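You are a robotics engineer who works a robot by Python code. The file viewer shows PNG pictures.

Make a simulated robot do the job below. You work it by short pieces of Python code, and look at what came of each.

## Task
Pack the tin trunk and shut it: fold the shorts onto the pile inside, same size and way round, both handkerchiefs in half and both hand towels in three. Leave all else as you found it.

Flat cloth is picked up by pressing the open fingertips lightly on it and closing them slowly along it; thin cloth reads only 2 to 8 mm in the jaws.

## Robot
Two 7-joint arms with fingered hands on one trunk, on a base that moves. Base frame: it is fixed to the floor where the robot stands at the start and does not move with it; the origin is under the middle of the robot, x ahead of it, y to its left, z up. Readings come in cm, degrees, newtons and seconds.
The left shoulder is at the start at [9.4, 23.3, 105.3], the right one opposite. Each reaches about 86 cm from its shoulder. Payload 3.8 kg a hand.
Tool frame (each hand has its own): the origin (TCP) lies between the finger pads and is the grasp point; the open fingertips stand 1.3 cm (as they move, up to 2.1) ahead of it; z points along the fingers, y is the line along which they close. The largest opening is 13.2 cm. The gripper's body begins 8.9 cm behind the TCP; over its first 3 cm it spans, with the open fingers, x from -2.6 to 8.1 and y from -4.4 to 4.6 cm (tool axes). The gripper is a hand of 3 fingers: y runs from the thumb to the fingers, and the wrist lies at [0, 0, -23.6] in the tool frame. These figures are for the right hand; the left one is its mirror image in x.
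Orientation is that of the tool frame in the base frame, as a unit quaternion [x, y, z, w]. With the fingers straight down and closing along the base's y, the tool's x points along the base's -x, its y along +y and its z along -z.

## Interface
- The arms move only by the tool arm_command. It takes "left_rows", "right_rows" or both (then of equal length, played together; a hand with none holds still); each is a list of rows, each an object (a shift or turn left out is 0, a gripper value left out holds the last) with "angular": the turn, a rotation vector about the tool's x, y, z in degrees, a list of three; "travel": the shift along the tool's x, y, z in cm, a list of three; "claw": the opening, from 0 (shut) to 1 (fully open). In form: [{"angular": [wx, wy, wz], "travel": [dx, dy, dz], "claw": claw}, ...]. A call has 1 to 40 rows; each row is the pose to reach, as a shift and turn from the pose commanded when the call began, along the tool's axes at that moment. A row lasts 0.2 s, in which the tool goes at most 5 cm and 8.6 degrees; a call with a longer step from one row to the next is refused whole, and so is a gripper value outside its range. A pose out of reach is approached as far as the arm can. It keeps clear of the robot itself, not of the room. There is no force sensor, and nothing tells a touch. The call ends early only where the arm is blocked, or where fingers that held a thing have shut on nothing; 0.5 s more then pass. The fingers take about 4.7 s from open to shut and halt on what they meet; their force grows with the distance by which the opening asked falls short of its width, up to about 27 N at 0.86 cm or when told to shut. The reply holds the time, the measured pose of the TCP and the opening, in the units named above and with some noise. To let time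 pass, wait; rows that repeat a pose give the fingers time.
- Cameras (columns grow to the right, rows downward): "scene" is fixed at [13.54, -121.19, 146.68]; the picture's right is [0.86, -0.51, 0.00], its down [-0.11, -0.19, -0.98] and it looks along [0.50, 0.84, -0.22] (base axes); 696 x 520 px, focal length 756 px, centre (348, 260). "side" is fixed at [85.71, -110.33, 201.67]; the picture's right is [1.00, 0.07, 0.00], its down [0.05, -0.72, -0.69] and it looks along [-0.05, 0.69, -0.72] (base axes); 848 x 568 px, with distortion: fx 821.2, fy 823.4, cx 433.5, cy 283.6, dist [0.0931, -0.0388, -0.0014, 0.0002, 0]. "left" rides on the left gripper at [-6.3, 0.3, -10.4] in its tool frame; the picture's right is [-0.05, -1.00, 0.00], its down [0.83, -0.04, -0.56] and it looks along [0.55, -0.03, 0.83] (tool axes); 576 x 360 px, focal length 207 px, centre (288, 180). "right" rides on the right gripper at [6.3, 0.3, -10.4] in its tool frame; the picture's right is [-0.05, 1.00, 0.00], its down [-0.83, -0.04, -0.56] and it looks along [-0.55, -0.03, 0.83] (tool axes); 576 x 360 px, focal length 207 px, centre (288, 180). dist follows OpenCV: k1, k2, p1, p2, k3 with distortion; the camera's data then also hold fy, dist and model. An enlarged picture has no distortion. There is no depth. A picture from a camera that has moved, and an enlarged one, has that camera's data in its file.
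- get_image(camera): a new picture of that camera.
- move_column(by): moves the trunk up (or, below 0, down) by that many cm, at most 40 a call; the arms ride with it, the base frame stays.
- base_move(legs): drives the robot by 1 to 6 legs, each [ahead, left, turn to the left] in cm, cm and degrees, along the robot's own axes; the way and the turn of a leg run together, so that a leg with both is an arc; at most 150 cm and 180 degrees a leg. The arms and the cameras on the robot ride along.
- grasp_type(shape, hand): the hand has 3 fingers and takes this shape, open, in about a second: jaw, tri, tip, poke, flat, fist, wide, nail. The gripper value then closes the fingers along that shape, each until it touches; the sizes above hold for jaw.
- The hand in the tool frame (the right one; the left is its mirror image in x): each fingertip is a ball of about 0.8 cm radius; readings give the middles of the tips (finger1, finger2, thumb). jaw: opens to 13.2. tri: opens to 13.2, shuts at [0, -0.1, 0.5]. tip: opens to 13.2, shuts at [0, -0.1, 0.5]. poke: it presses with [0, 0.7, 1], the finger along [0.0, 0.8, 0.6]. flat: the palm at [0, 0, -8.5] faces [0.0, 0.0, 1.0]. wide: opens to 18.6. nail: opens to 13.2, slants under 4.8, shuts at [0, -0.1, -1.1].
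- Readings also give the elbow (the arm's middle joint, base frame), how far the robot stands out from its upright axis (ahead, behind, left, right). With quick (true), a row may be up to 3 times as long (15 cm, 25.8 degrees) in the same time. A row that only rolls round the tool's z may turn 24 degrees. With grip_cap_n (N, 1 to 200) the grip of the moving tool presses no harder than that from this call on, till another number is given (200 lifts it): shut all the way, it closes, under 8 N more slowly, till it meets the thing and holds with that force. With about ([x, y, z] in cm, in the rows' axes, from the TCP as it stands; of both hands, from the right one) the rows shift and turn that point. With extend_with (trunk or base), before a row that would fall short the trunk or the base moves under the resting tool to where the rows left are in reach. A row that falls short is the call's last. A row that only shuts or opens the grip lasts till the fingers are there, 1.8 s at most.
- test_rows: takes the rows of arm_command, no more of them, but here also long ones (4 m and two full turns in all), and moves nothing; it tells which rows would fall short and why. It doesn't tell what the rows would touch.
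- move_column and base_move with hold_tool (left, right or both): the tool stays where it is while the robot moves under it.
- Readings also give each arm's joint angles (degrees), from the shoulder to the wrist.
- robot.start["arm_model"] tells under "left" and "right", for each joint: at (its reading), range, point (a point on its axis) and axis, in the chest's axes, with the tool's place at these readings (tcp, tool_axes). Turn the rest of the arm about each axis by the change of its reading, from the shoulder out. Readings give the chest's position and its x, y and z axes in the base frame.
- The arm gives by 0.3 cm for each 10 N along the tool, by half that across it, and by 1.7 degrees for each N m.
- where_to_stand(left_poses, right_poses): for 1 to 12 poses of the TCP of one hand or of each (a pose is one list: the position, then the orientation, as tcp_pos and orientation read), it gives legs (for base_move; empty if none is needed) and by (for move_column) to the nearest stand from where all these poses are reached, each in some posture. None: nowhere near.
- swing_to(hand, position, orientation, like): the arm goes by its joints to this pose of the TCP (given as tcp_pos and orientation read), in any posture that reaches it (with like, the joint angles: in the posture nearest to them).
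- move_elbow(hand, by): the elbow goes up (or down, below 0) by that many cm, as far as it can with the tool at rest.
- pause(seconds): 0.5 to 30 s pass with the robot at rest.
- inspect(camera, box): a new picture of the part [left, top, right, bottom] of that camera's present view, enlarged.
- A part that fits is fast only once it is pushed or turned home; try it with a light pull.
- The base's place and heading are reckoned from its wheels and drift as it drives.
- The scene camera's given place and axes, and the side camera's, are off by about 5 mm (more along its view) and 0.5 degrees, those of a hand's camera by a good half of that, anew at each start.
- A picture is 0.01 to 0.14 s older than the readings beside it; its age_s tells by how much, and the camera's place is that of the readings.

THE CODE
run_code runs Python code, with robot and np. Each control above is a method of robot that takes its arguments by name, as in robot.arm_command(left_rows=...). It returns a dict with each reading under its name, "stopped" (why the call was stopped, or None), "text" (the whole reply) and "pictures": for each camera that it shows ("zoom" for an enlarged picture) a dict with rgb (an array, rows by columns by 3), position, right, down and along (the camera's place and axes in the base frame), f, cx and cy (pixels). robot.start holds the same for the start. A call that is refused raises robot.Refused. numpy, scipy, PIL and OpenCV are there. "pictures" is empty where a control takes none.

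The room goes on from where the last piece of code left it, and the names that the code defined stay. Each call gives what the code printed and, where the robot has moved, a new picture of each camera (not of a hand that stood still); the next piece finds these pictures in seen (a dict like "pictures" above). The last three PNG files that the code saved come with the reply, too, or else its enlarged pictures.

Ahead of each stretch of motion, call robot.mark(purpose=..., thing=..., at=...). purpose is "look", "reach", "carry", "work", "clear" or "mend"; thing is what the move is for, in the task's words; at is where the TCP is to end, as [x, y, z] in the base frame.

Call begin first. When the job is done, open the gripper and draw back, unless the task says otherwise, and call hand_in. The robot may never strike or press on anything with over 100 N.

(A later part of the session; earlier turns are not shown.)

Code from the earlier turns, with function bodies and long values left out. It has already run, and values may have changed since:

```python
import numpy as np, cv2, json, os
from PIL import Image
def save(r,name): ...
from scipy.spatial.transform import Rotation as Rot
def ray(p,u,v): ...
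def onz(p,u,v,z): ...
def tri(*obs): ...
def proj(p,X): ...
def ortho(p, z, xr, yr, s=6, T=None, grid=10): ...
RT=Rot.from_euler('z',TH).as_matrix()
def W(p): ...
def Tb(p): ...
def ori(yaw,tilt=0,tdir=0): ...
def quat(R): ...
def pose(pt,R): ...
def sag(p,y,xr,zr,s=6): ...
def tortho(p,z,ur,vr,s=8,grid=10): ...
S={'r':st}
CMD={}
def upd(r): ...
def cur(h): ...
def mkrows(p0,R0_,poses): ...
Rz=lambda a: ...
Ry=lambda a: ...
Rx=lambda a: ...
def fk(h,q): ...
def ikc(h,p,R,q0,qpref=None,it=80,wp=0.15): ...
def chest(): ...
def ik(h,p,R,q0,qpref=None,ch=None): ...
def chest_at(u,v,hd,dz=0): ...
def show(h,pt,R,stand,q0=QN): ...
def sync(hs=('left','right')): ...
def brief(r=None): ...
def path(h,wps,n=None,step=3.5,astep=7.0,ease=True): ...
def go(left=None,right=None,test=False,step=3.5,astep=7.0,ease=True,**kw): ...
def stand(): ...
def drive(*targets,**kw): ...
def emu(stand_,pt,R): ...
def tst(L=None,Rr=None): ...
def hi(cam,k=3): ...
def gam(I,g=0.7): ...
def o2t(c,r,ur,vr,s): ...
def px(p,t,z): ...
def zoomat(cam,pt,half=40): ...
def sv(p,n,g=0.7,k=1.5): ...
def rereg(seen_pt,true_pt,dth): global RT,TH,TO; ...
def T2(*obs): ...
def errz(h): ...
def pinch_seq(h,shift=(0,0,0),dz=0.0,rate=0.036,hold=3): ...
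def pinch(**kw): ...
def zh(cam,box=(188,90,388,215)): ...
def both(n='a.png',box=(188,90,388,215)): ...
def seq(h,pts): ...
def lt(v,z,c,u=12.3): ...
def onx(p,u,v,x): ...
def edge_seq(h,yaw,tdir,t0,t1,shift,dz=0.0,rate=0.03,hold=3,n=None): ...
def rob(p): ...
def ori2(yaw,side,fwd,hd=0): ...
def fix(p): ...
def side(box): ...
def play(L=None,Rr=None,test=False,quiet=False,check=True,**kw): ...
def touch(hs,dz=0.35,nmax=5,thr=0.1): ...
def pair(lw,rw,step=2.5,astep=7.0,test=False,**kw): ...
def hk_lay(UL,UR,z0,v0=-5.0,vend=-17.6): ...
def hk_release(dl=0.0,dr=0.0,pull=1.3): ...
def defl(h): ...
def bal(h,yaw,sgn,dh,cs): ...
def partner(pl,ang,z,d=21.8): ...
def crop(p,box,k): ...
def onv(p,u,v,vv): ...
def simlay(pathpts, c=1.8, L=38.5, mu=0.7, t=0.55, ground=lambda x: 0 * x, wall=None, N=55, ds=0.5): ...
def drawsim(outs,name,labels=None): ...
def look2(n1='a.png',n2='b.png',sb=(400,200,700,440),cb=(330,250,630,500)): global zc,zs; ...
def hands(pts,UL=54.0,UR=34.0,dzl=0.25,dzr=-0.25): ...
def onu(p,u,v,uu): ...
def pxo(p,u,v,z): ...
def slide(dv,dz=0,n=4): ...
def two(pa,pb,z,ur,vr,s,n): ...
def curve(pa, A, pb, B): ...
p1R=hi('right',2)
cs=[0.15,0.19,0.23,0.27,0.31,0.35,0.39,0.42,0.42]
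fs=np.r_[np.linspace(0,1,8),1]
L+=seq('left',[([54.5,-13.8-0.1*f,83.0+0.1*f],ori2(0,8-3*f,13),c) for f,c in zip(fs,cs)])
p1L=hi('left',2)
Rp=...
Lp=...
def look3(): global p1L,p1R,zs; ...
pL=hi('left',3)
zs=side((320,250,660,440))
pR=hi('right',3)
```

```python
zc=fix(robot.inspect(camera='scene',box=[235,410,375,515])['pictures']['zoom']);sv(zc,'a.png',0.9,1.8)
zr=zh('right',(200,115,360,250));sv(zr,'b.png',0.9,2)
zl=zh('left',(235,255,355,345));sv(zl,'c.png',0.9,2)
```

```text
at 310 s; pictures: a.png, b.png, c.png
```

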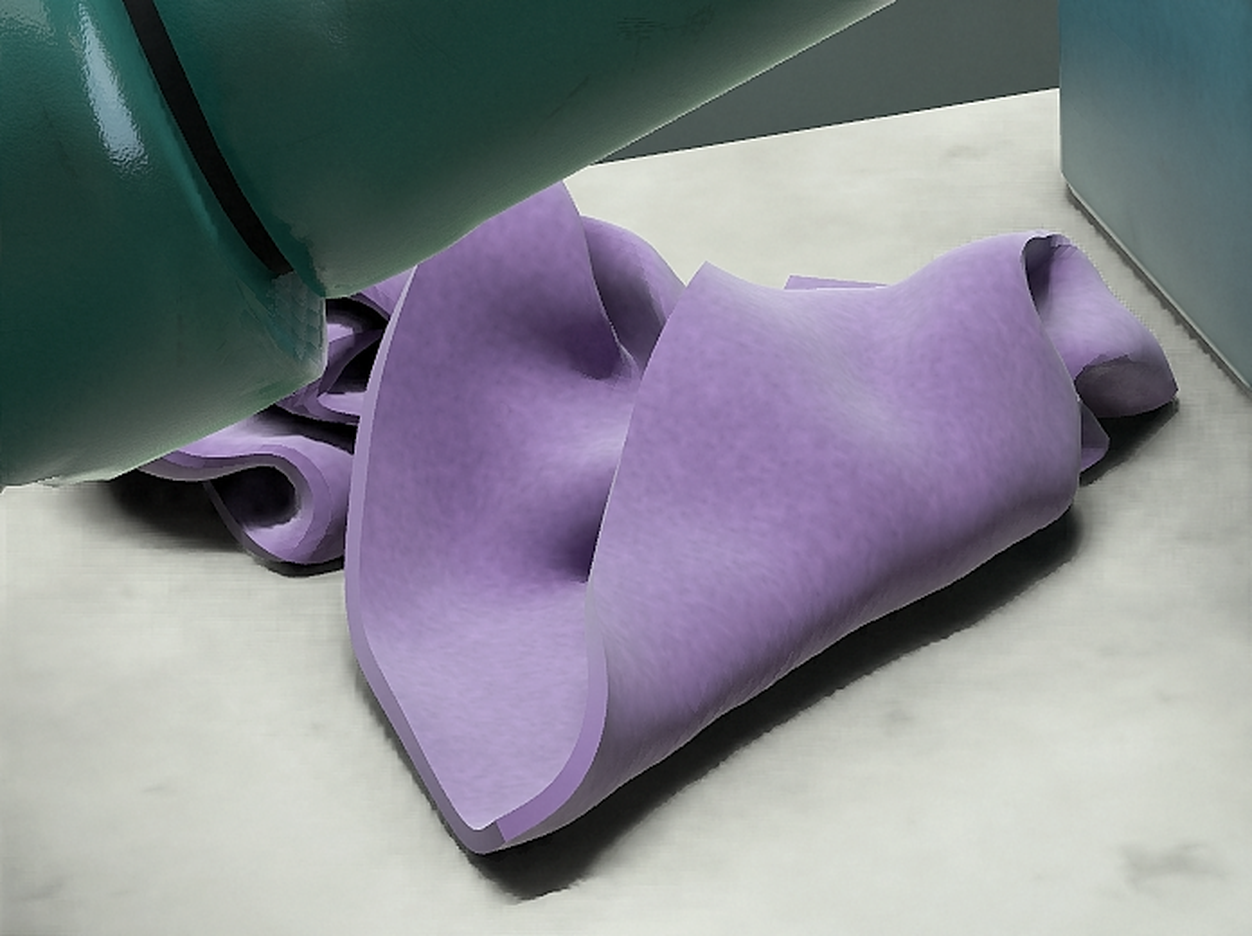

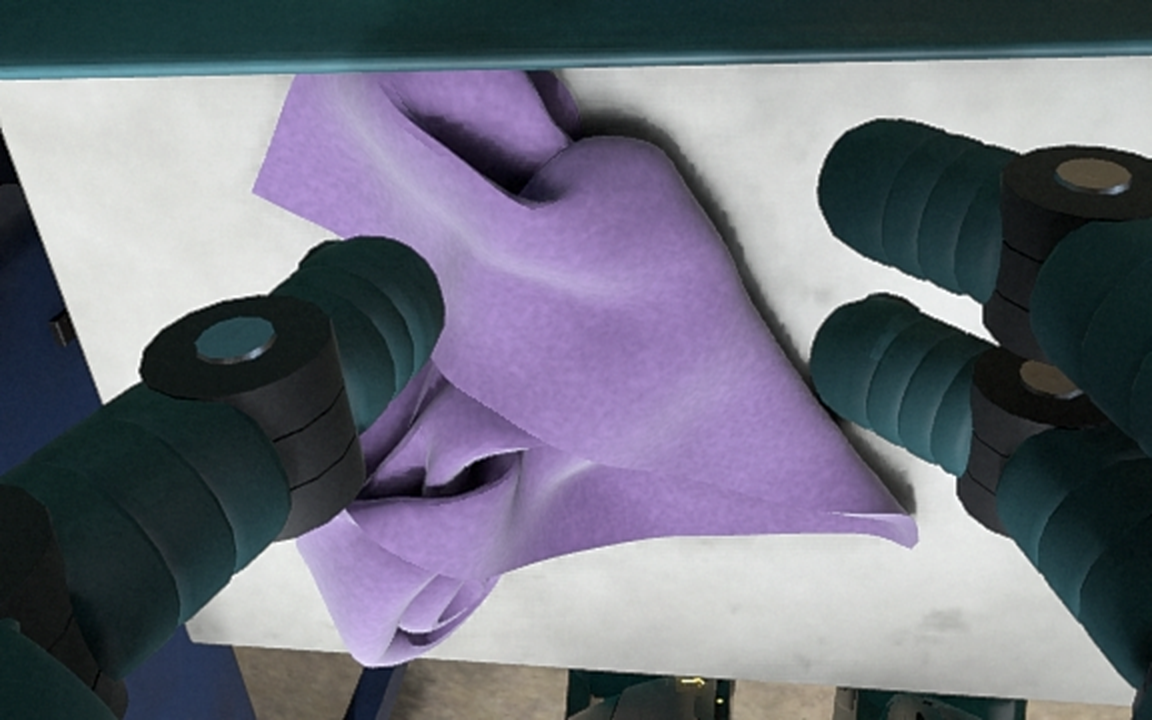

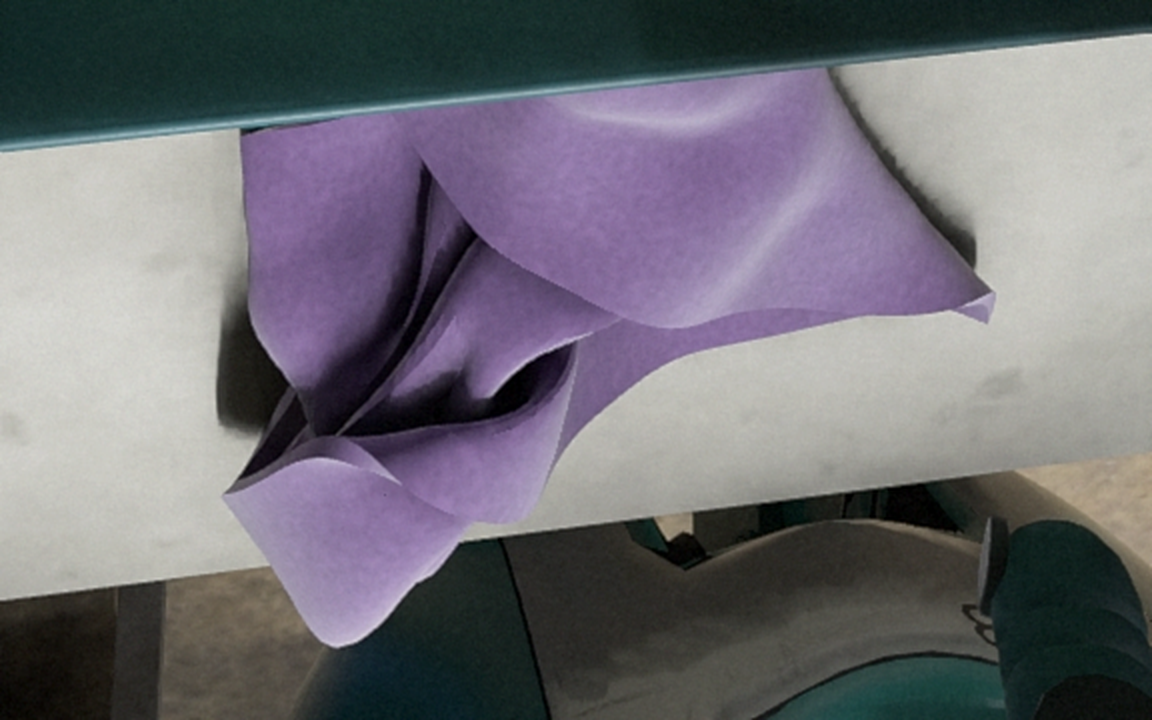

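```python
robot.mark(purpose='reach',thing='purple hand towel',at=list(map(float,W([22,-4,98]))))
pair([([34,-5,100],ori2(0,-10,6),.4),([23,-2,99],ori2(0,-12,5),.5)],[([26,-22,99],ori2(180,12,0),.4),([24,-22,98],ori2(180,18,0),.5)],step=3)
pL=hi('left',3);pR=hi('right',3)
gam(tortho(pL,81.5,(0,32),(-32,0),30,2),0.9).save('a.png');gam(tortho(pR,81.5,(0,32),(-32,0),30,2),0.9).save('b.png')
zl=zh('left',(230,110,420,260));sv(zl,'c.png',0.8,2.2)
```

```text
left T [23.02 -2.05 99.06] err [ 0.02 -0.05  0.06] gap 6.54 q [129.1 104.9 -68.8 128.4 -58.4  88.5 -29.6]
right T [ 24.02 -22.04  98.03] err [ 0.02 -0.04  0.03] gap 6.51 q [134.3  49.2 -70.7 107.7 -66.9  78.1  -3.4]
at 313 s; pictures: scene, right, left, side, a.png, b.png, c.png
```

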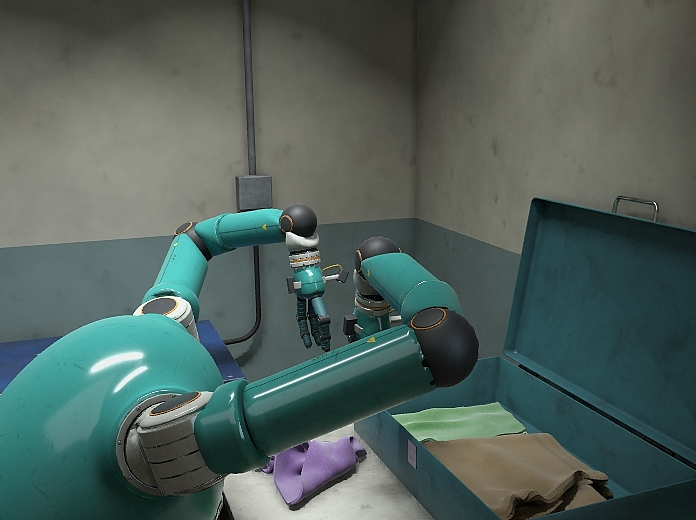

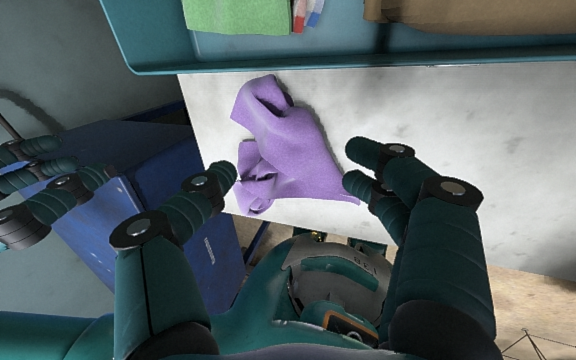

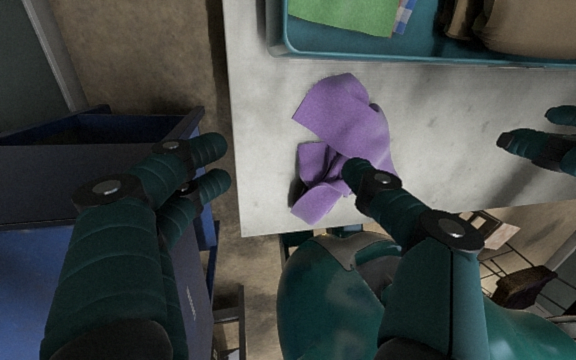

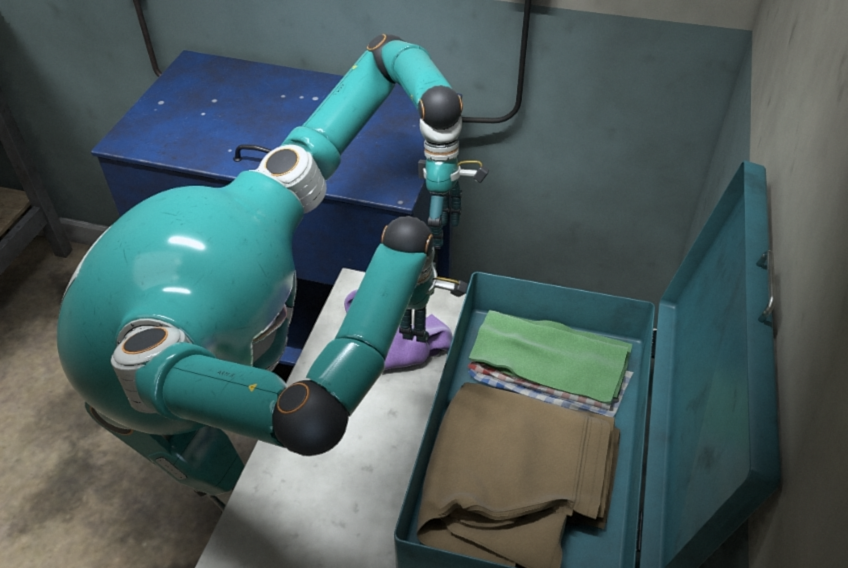

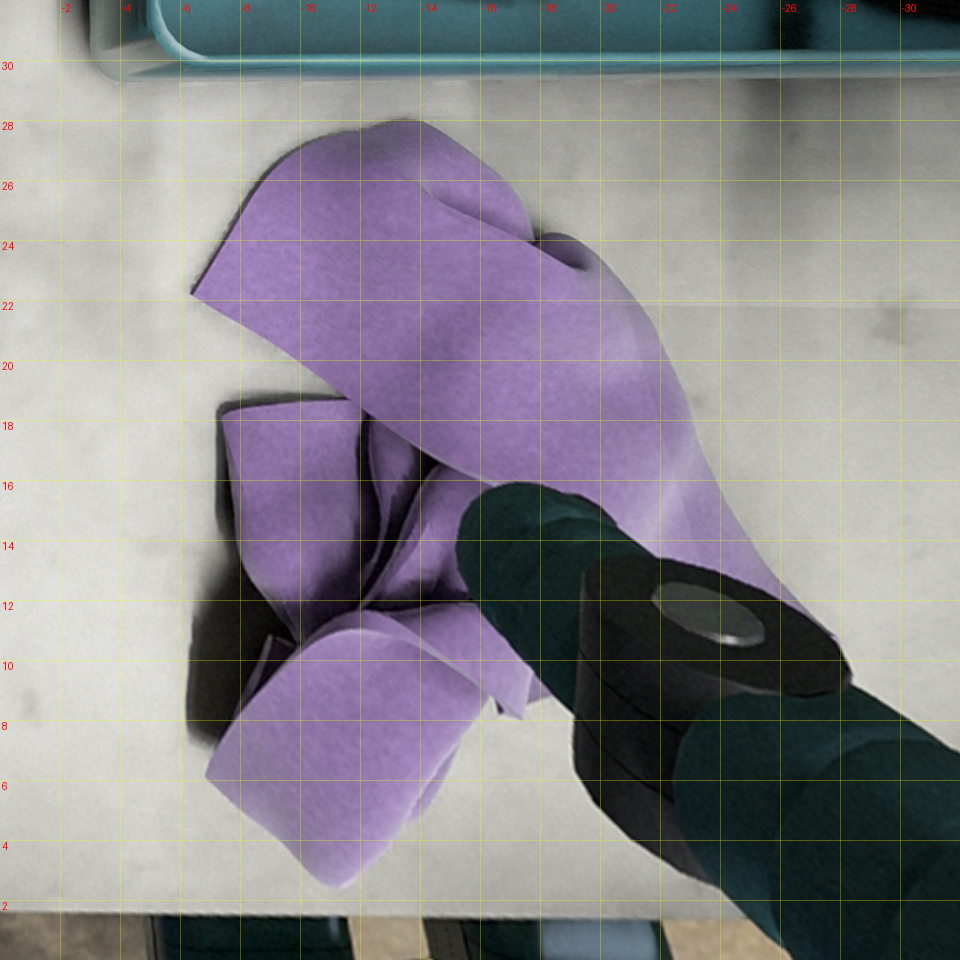

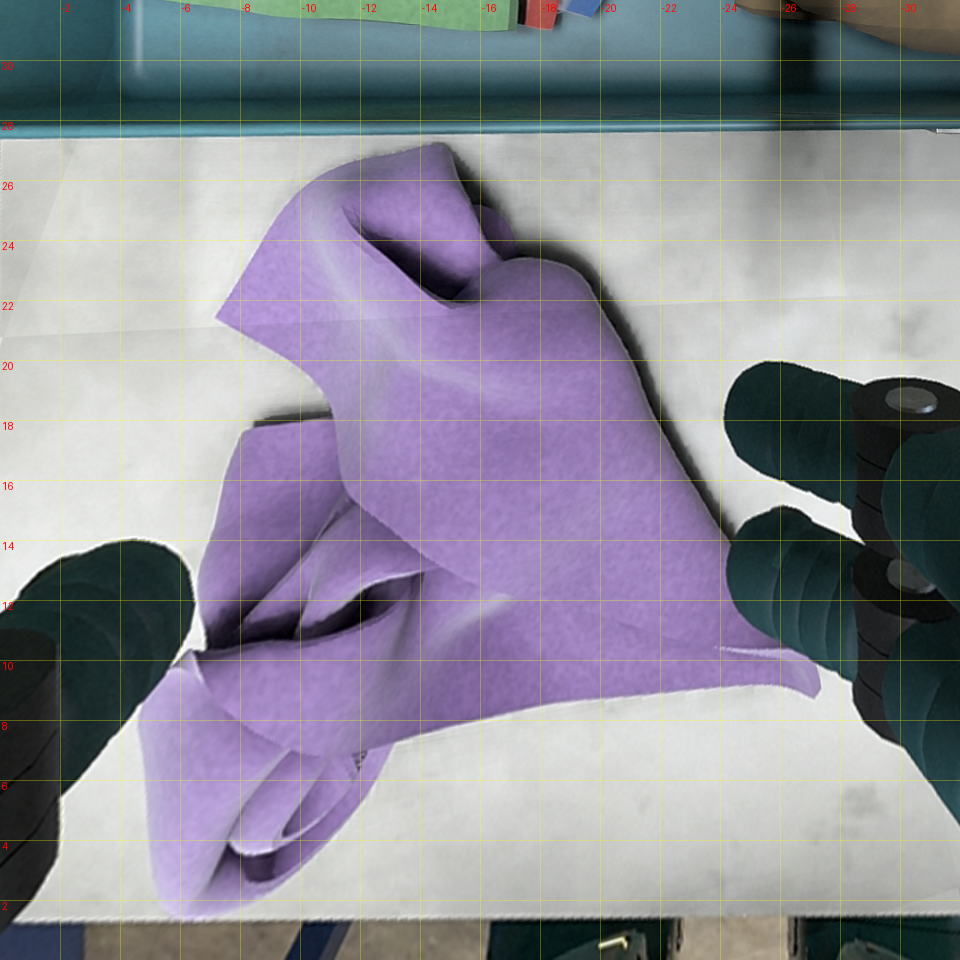

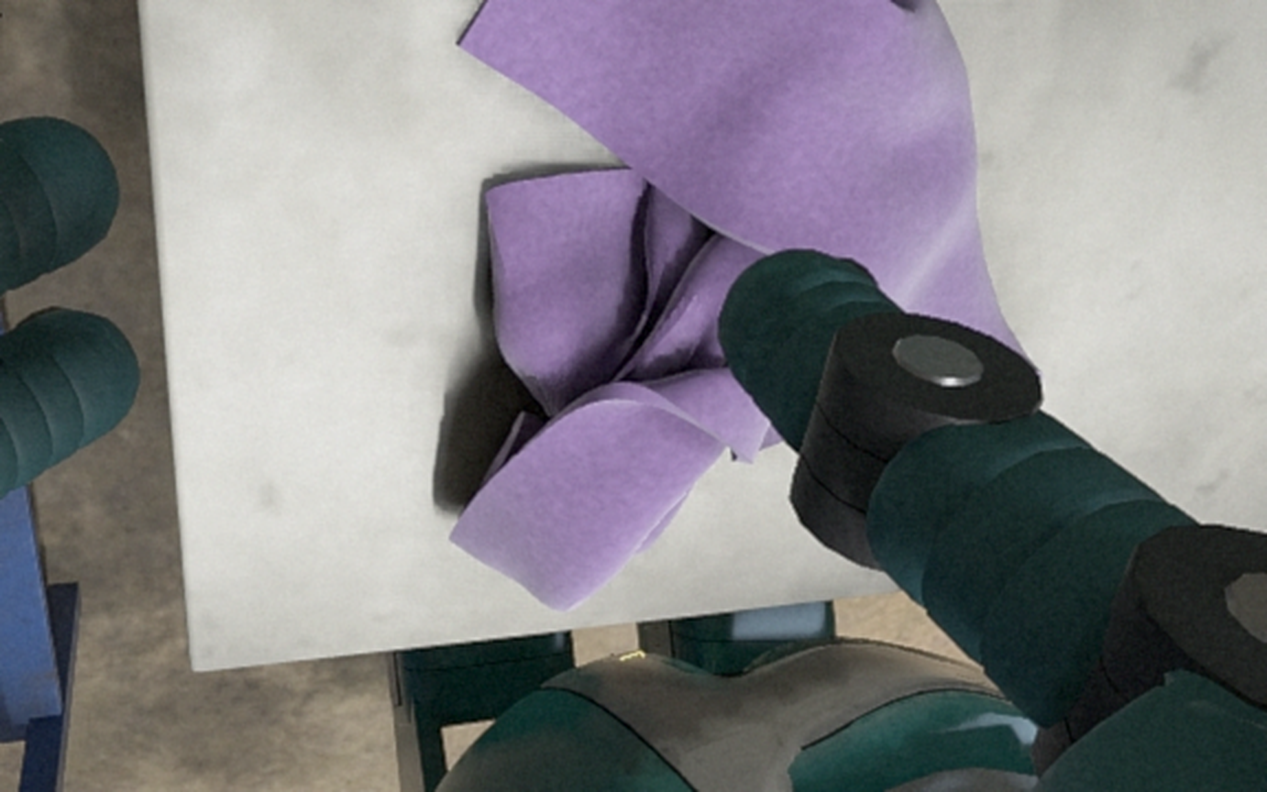

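```python
zl=zh('left',(270,135,366,230));sv(zl,'a.png',0.7,2.4)
zr=zh('right',(215,130,311,222));sv(zr,'b.png',0.8,2.4)
zs=side((335,280,455,390));sv(zs,'c.png',0.8,1.5);print(zl['rgb'].shape)
```

```text
(360, 576, 3)
at 313 s; pictures: a.png, b.png, c.png
```

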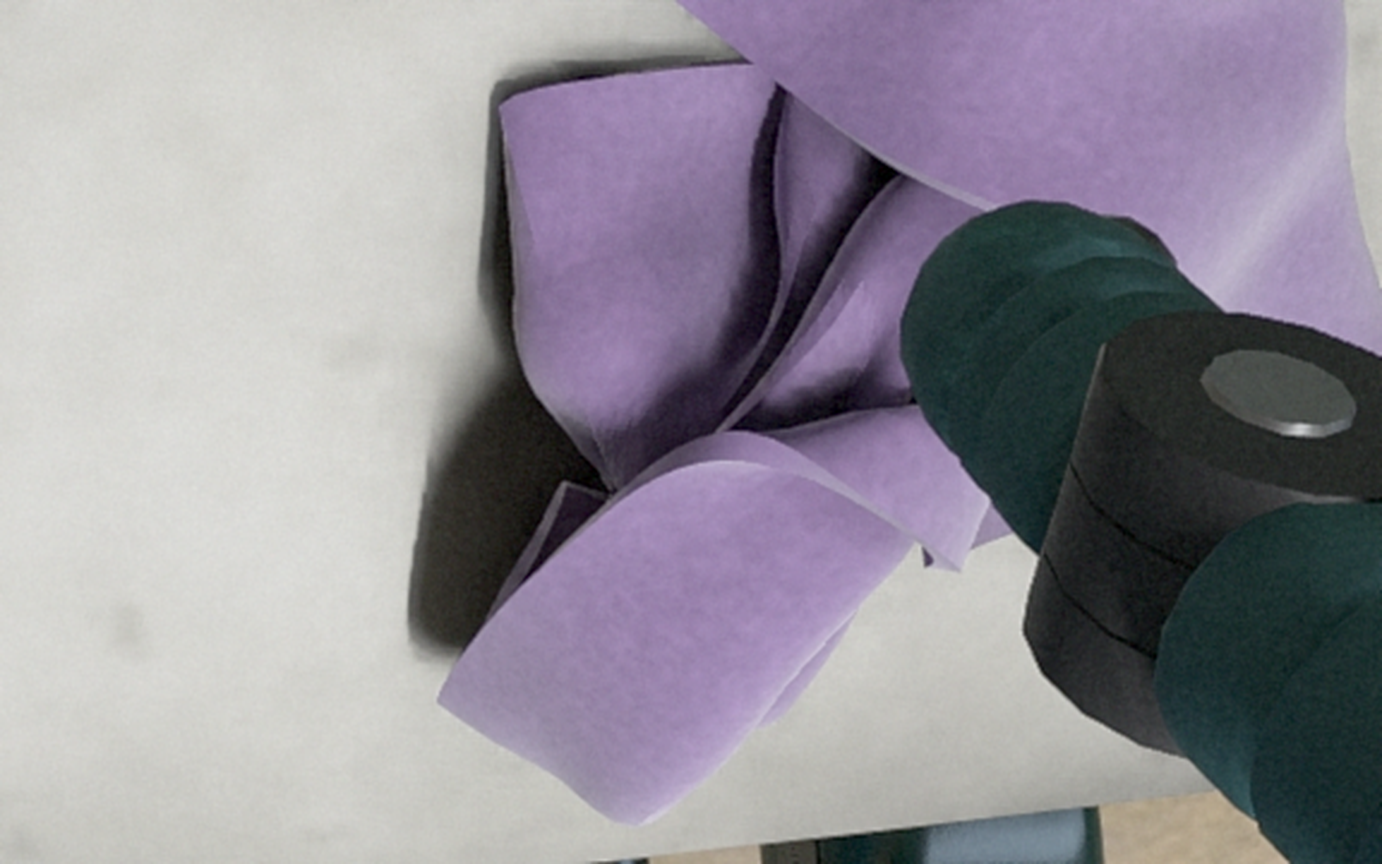

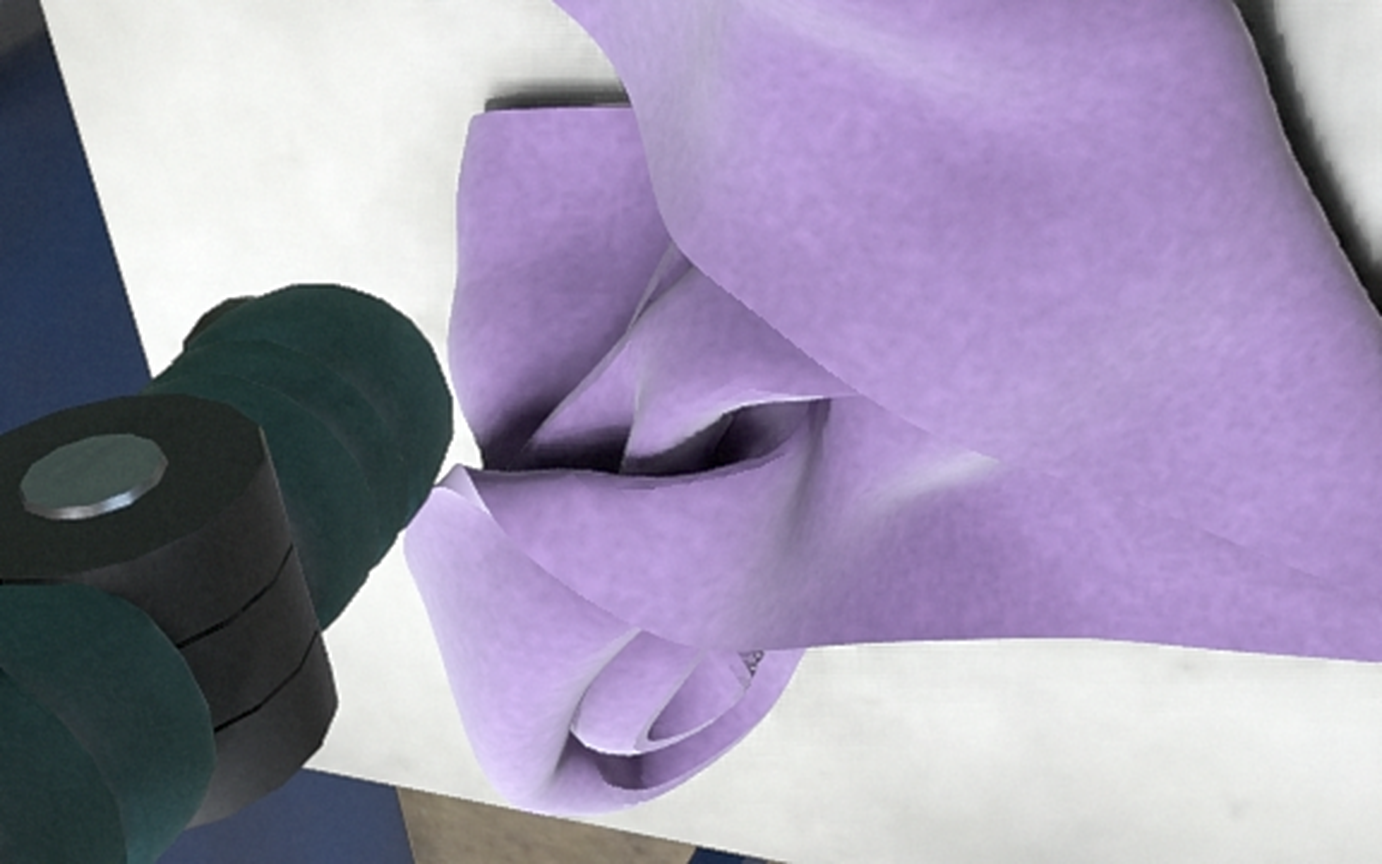

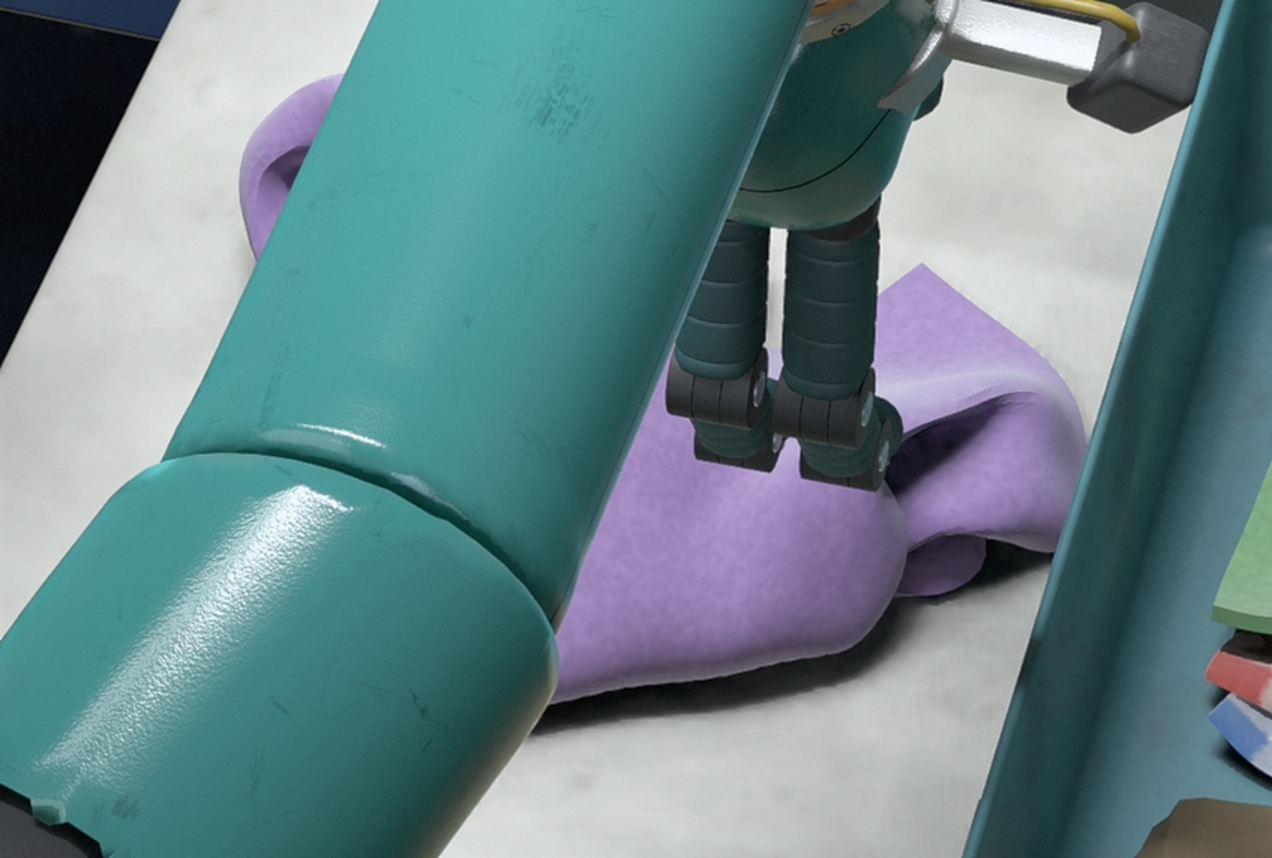

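```python
def o3(p,c,r,z=81.5,ur=(0,32),vr=(-32,0),s=30): return (p,*px(p,o2t(c,r,ur,vr,s),z))
T2(o3(pL,193,293),o3(pR,216,317),(zs,921/1.5,264/1.5))
A=[o3(pL,*q)[1:] for q in [(215,257),(238,220),(262,184),(300,150),(350,130)]]
B=[o3(pR,*q)[1:] for q in [(216,317),(245,270),(275,222),(305,185),(350,162),(400,150),(440,143)]]
Bs=np.array([(921,264),(985,317),(1045,362),(1075,405),(1087,450)])/1.5
curve(pL,A,zs,Bs);print();curve(pR,B[1:5],zs,Bs)
print('long edge');A=[o3(pL,*q)[1:] for q in [(240,323),(290,357),(340,395),(400,437)]];B=[o3(pR,*q)[1:] for q in [(216,317),(260,342),(305,368),(330,405),(340,460),(352,500),(420,555)]];curve(pL,A,pR,B)
```

```text
[21.32 -6.77 80.21] [0.62, 0.44, 0.48]
[23.  -7.8 79.2] 0.01
[24.4 -8.6 79.3] 0.01
[25.6 -9.6 78.9] 0.0
[ 26.6 -11.   78.9] 0.29
[ 27.1 -12.2  80.5] 0.54

[21.6 -4.8 76.4] 0.01
[23.5 -6.1 76.5] 0.0
[24.9 -7.  76. ] 0.0
[25.9 -9.2 76.8] 0.03
long edge
[21.3 -7.9 81.9] 0.01
[20.1 -9.6 81.6] 0.0
[ 19.  -11.1  82. ] 0.0
[ 18.2 -12.3  83.5] 0.0
at 313 s; pictures: none, as the robot has not moved
```

```python
def ori3(yaw,t,tdir,t2=0,tdir2=0):
    a=np.radians(tdir2);ax=np.array([np.sin(a),-np.cos(a),0])
    return RT@Rot.from_rotvec(ax*np.radians(t2)).as_matrix()@RT.T@ori(yaw,t,tdir)
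robot.mark(purpose='reach',thing='purple hand towel',at=list(map(float,W([23.4,-9.15,81.6]))))
lw=[([22,-5,97],ori3(60,3,238,3,-32),.4),([22.3,-8,91],ori3(125,6,238,4,-32),.3),([23.2,-9.0,85.5],ori3(146,7,238,4,-32),.27)]
rw=[([23,-26,98.5],ori2(180,22,0),.5),([22,-29,99],ori2(180,26,0),.5),([22,-30,99],ori2(180,28,0),.5)]
r=pair(lw,rw,step=3,astep=7.3,test=True)
```

```text
every row is in reach
at 313 s; pictures: scene, side
```

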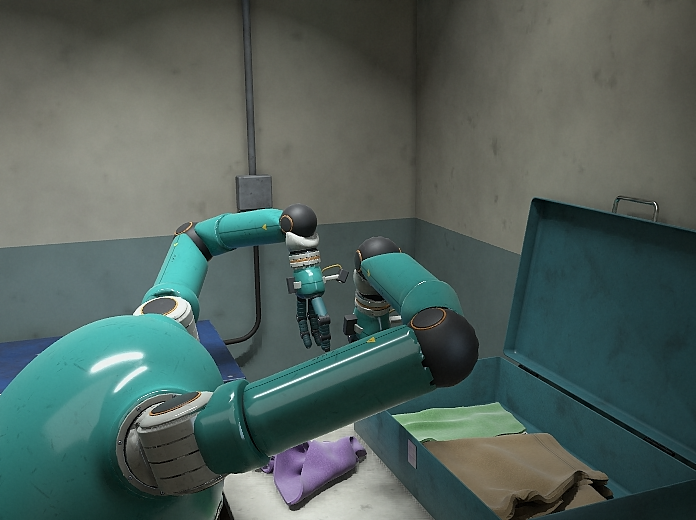

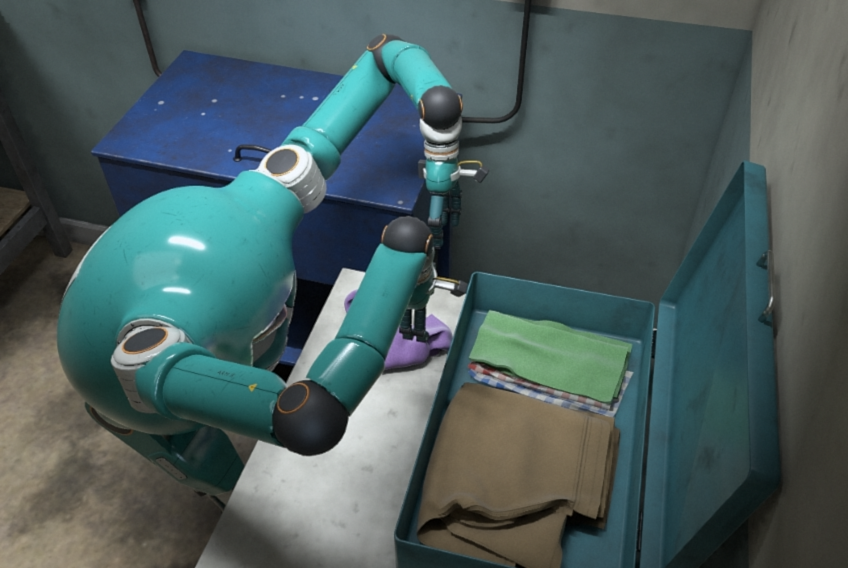

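```python
pair(lw,rw,step=3,astep=7.3)
def tipsT(h):
    p,R=cur(h);return np.array([Tb(p+R@np.array(t)) for t in S['r'][h+'_fingertips']])
print(tipsT('left').round(2))
pL=hi('left',3);gam(tortho(pL,80.5,(14,32),(-20,0),45,1),0.7).save('a.png');sv(pL,'b.png',0.7,0.7)
```

```text
left T [23.21 -9.03 85.52] err [ 0.01 -0.03  0.02] gap 3.64 q [125.   87.4 -87.6 133.8 -75.7  72.5 131.1]
right T [ 22.03 -29.99  99.  ] err [0.03 0.01 0.  ] gap 6.51 q [125.5  69.9 -63.6 121.8 -61.7  71.4 -10.8]
[[ 20.7 -10.6  85.2]
 [ 22.8 -11.9  85.4]
 [ 24.7  -6.9  84.8]]
at 318 s; pictures: scene, right, left, side, a.png, b.png
```

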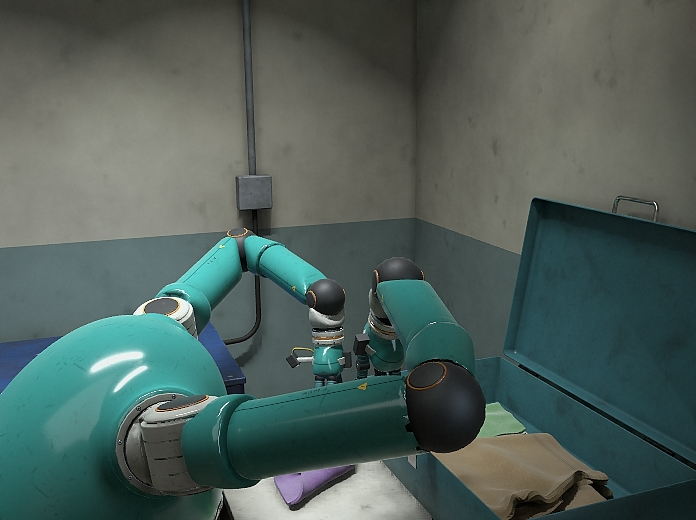

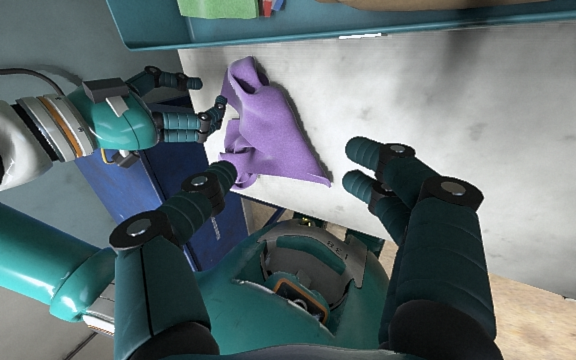

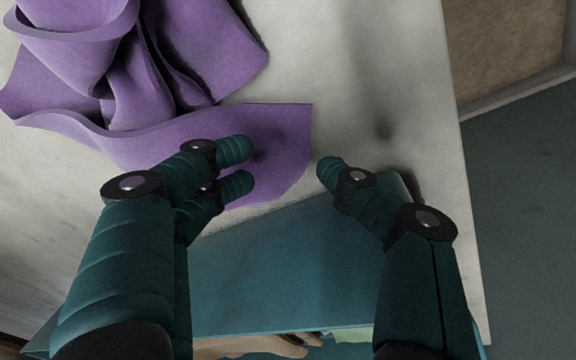

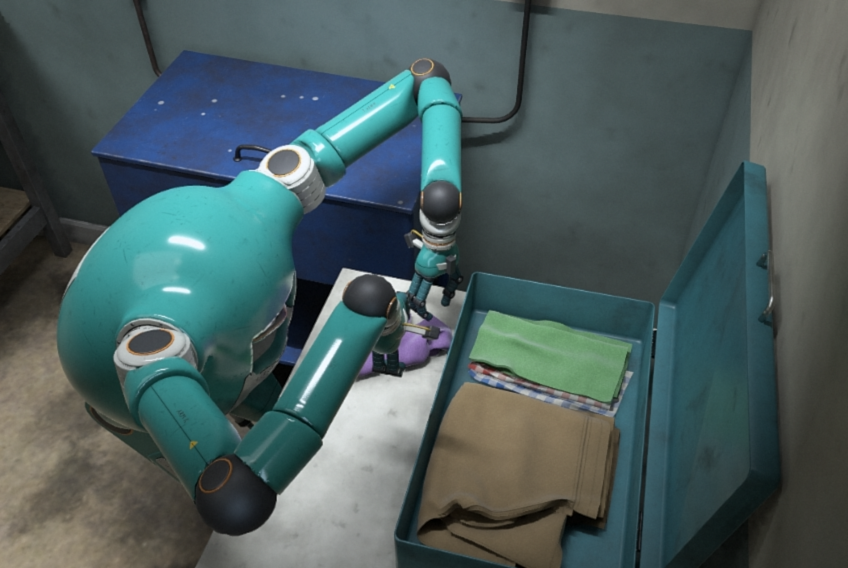

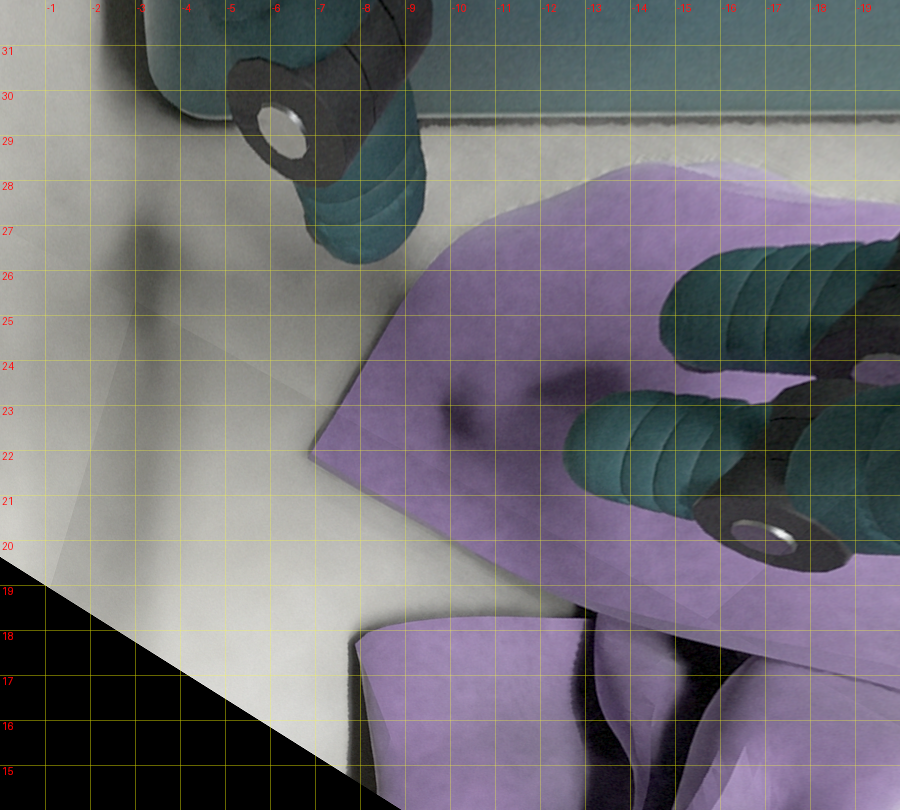

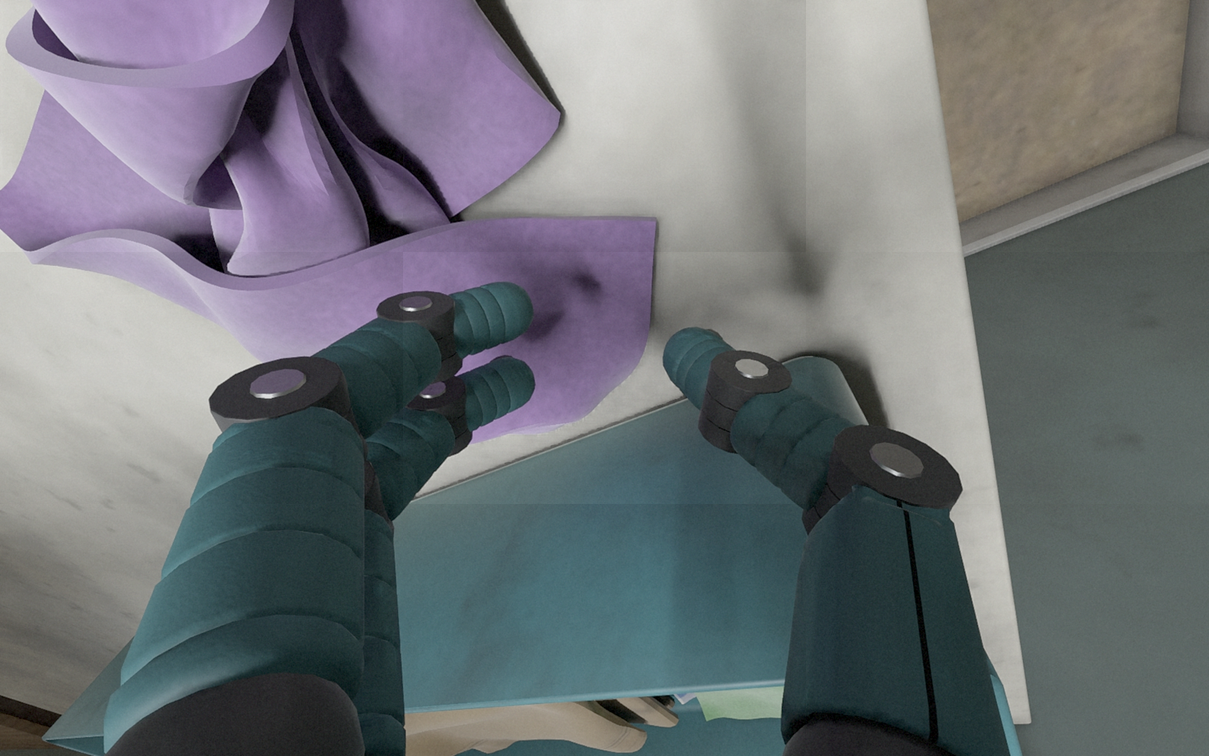

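```python
R=ori3(146,7,238,4,-32)
play(seq('left',[([23.35,-9.2,z],R,.27) for z in (84.3,83,82.1,81.7)]),quiet=True)
touch(['left'],dz=0.2,nmax=3,thr=0.1);print(defl('left'),tipsT('left').round(2))
sv(zh('left',(188,70,388,215)),'a.png',0.7,1.6)
```

```text
left T [23.39 -9.18 81.84] err [0.04 0.02 0.14] gap 3.64 q [120.2  85.5 -89.5 134.1 -81.9  68.8 132.6]
right T [ 22.04 -29.98  98.99] err [ 0.04  0.02 -0.01] gap 6.51 q [125.5  69.9 -63.7 121.8 -61.7  71.4 -10.7]
[ 0.1 -0.   0.2] [[ 20.9 -10.8  81.5]
 [ 23.  -12.1  81.7]
 [ 24.8  -7.2  81.1]]
at 319 s; pictures: scene, left, side, a.png
```

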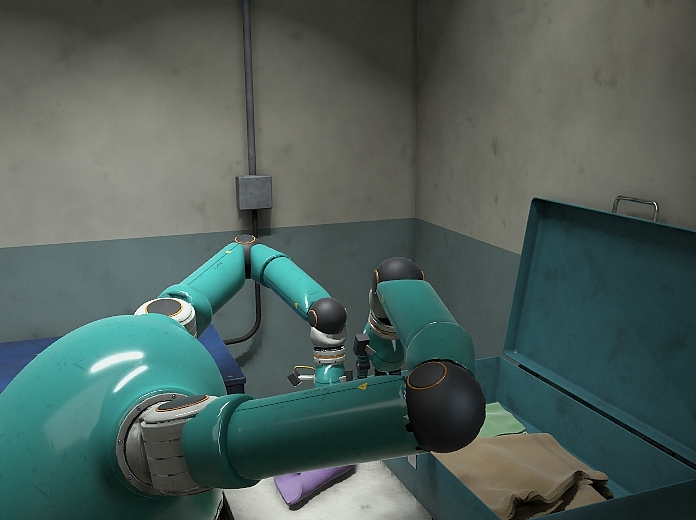

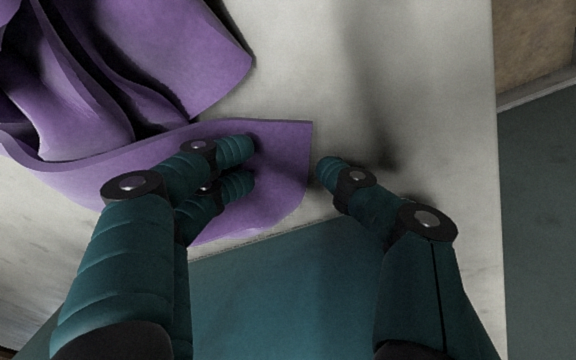

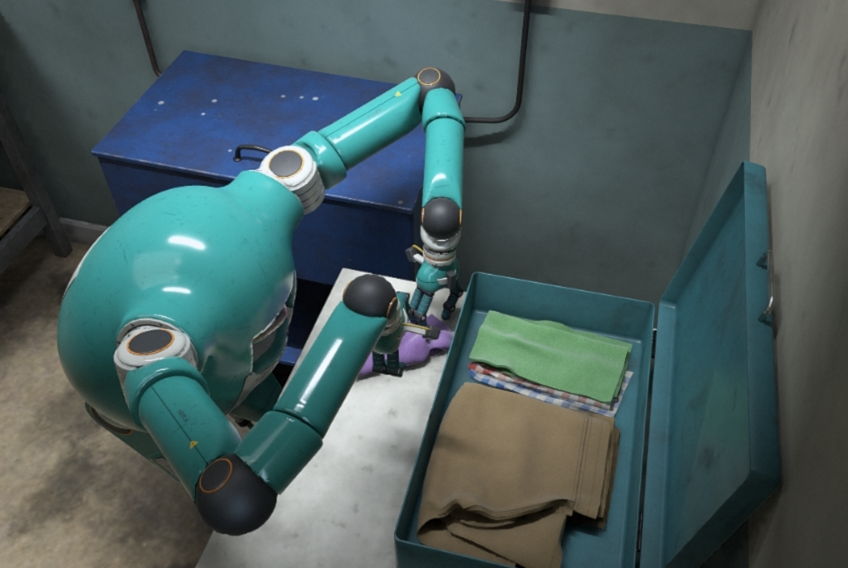

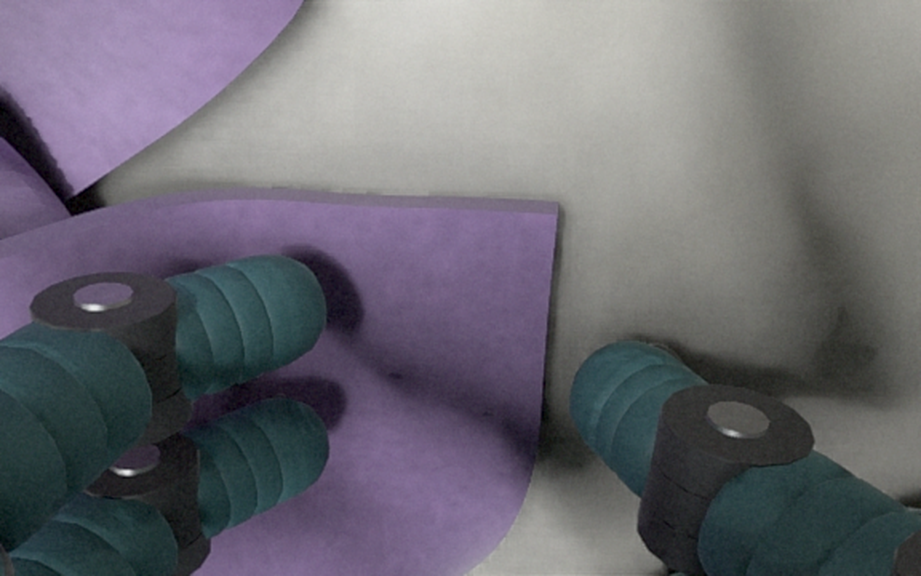

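```python
p0=Tb(CMD['left'][0]);nin=np.array([-0.53,-0.85,0])
cs=[.27,.24,.21,.18,.15,.12,.09,0,0,0];fs=[0,.14,.28,.42,.56,.7,.85,1,1,1]
pts=[(p0+nin*0.8*f+[0,0,-0.15],ori3(146,5.5+4*f,238,3,-32),c) for f,c in zip(fs,cs)]
pe=pts[-1][0]
pts+=[(pe+[0,0,1],ori3(146,8,238,3,-32),0),(pe+[-.3,-.3,2.5],ori3(146,6,238,3,-32),0),(pe+[-.8,-.8,4.5],ori3(146,4,238,3,-32),0)]
play(seq('left',pts));print(S['r']['left_fingertips'])
sv(zh('left',(168,70,408,250)),'a.png',0.7,1.6)
```

```text
left T [ 22.09 -10.67  86.11] err [-0.03  0.01  0.06] gap 0.21 q [127.4  82.6 -87.1 135.5 -76.6  75.3 138.6]
right T [ 22.04 -29.99  98.98] err [ 0.04  0.01 -0.02] gap 6.51 q [125.4  69.9 -63.7 121.8 -61.7  71.4 -10.8]
[[-1.13, 0.84, 0.41], [1.21, 0.18, 0.22], [0.05, -0.1, 0.06]]
at 322 s; pictures: scene, left, side, a.png
```

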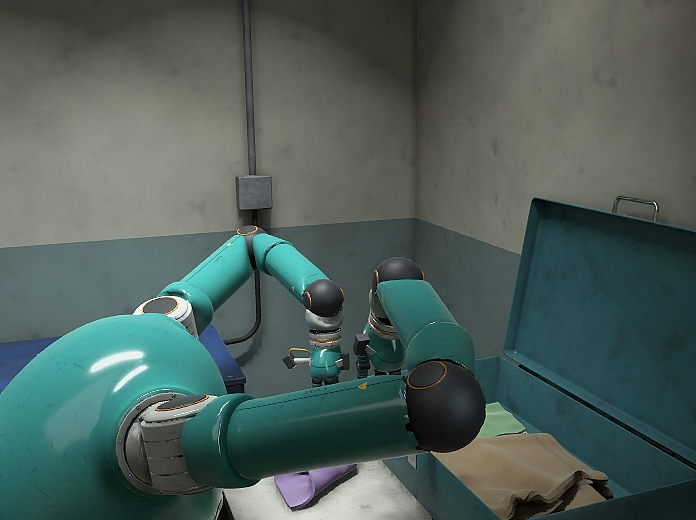

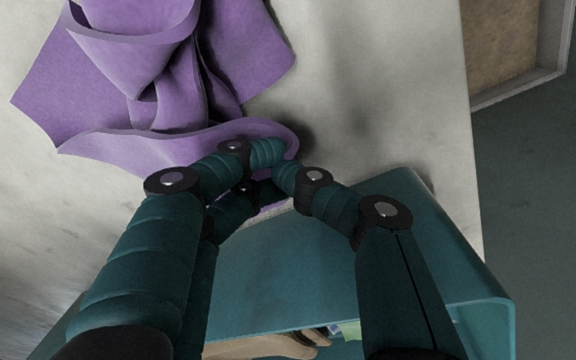

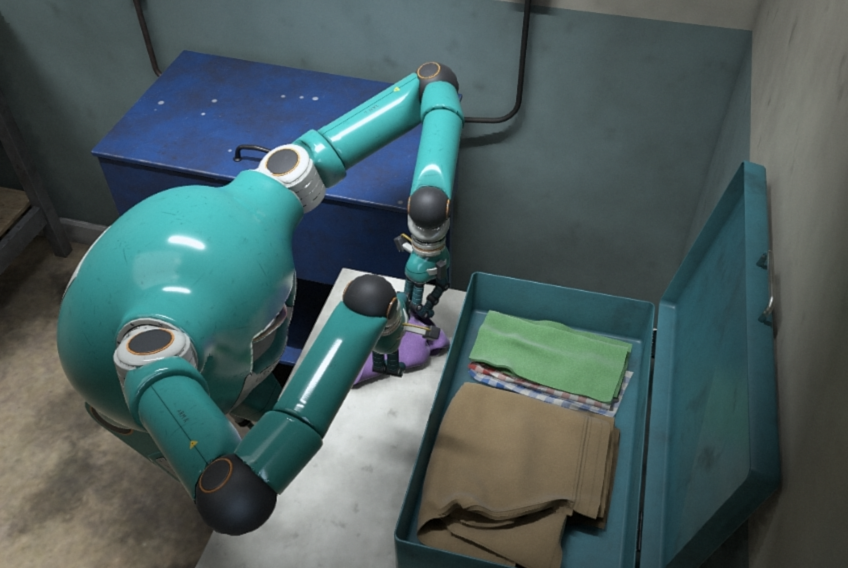

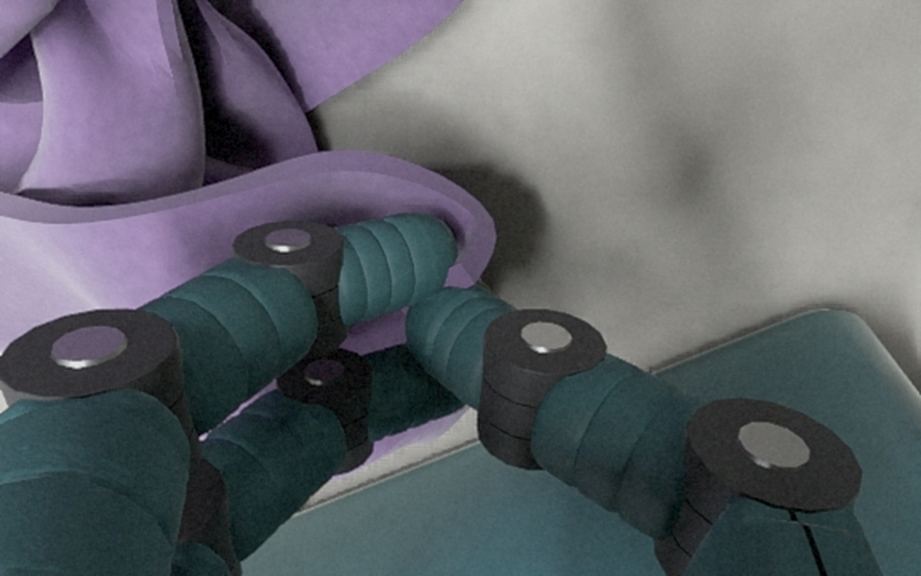

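```python
sv(zh('right',(170,50,300,140)),'a.png',0.7,2)
zs=side((395,285,465,355));sv(zs,'b.png',0.7,1.3)
sv(zh('left',(225,110,335,215)),'c.png',0.6,2)
```

```text
at 322 s; pictures: a.png, b.png, c.png
```

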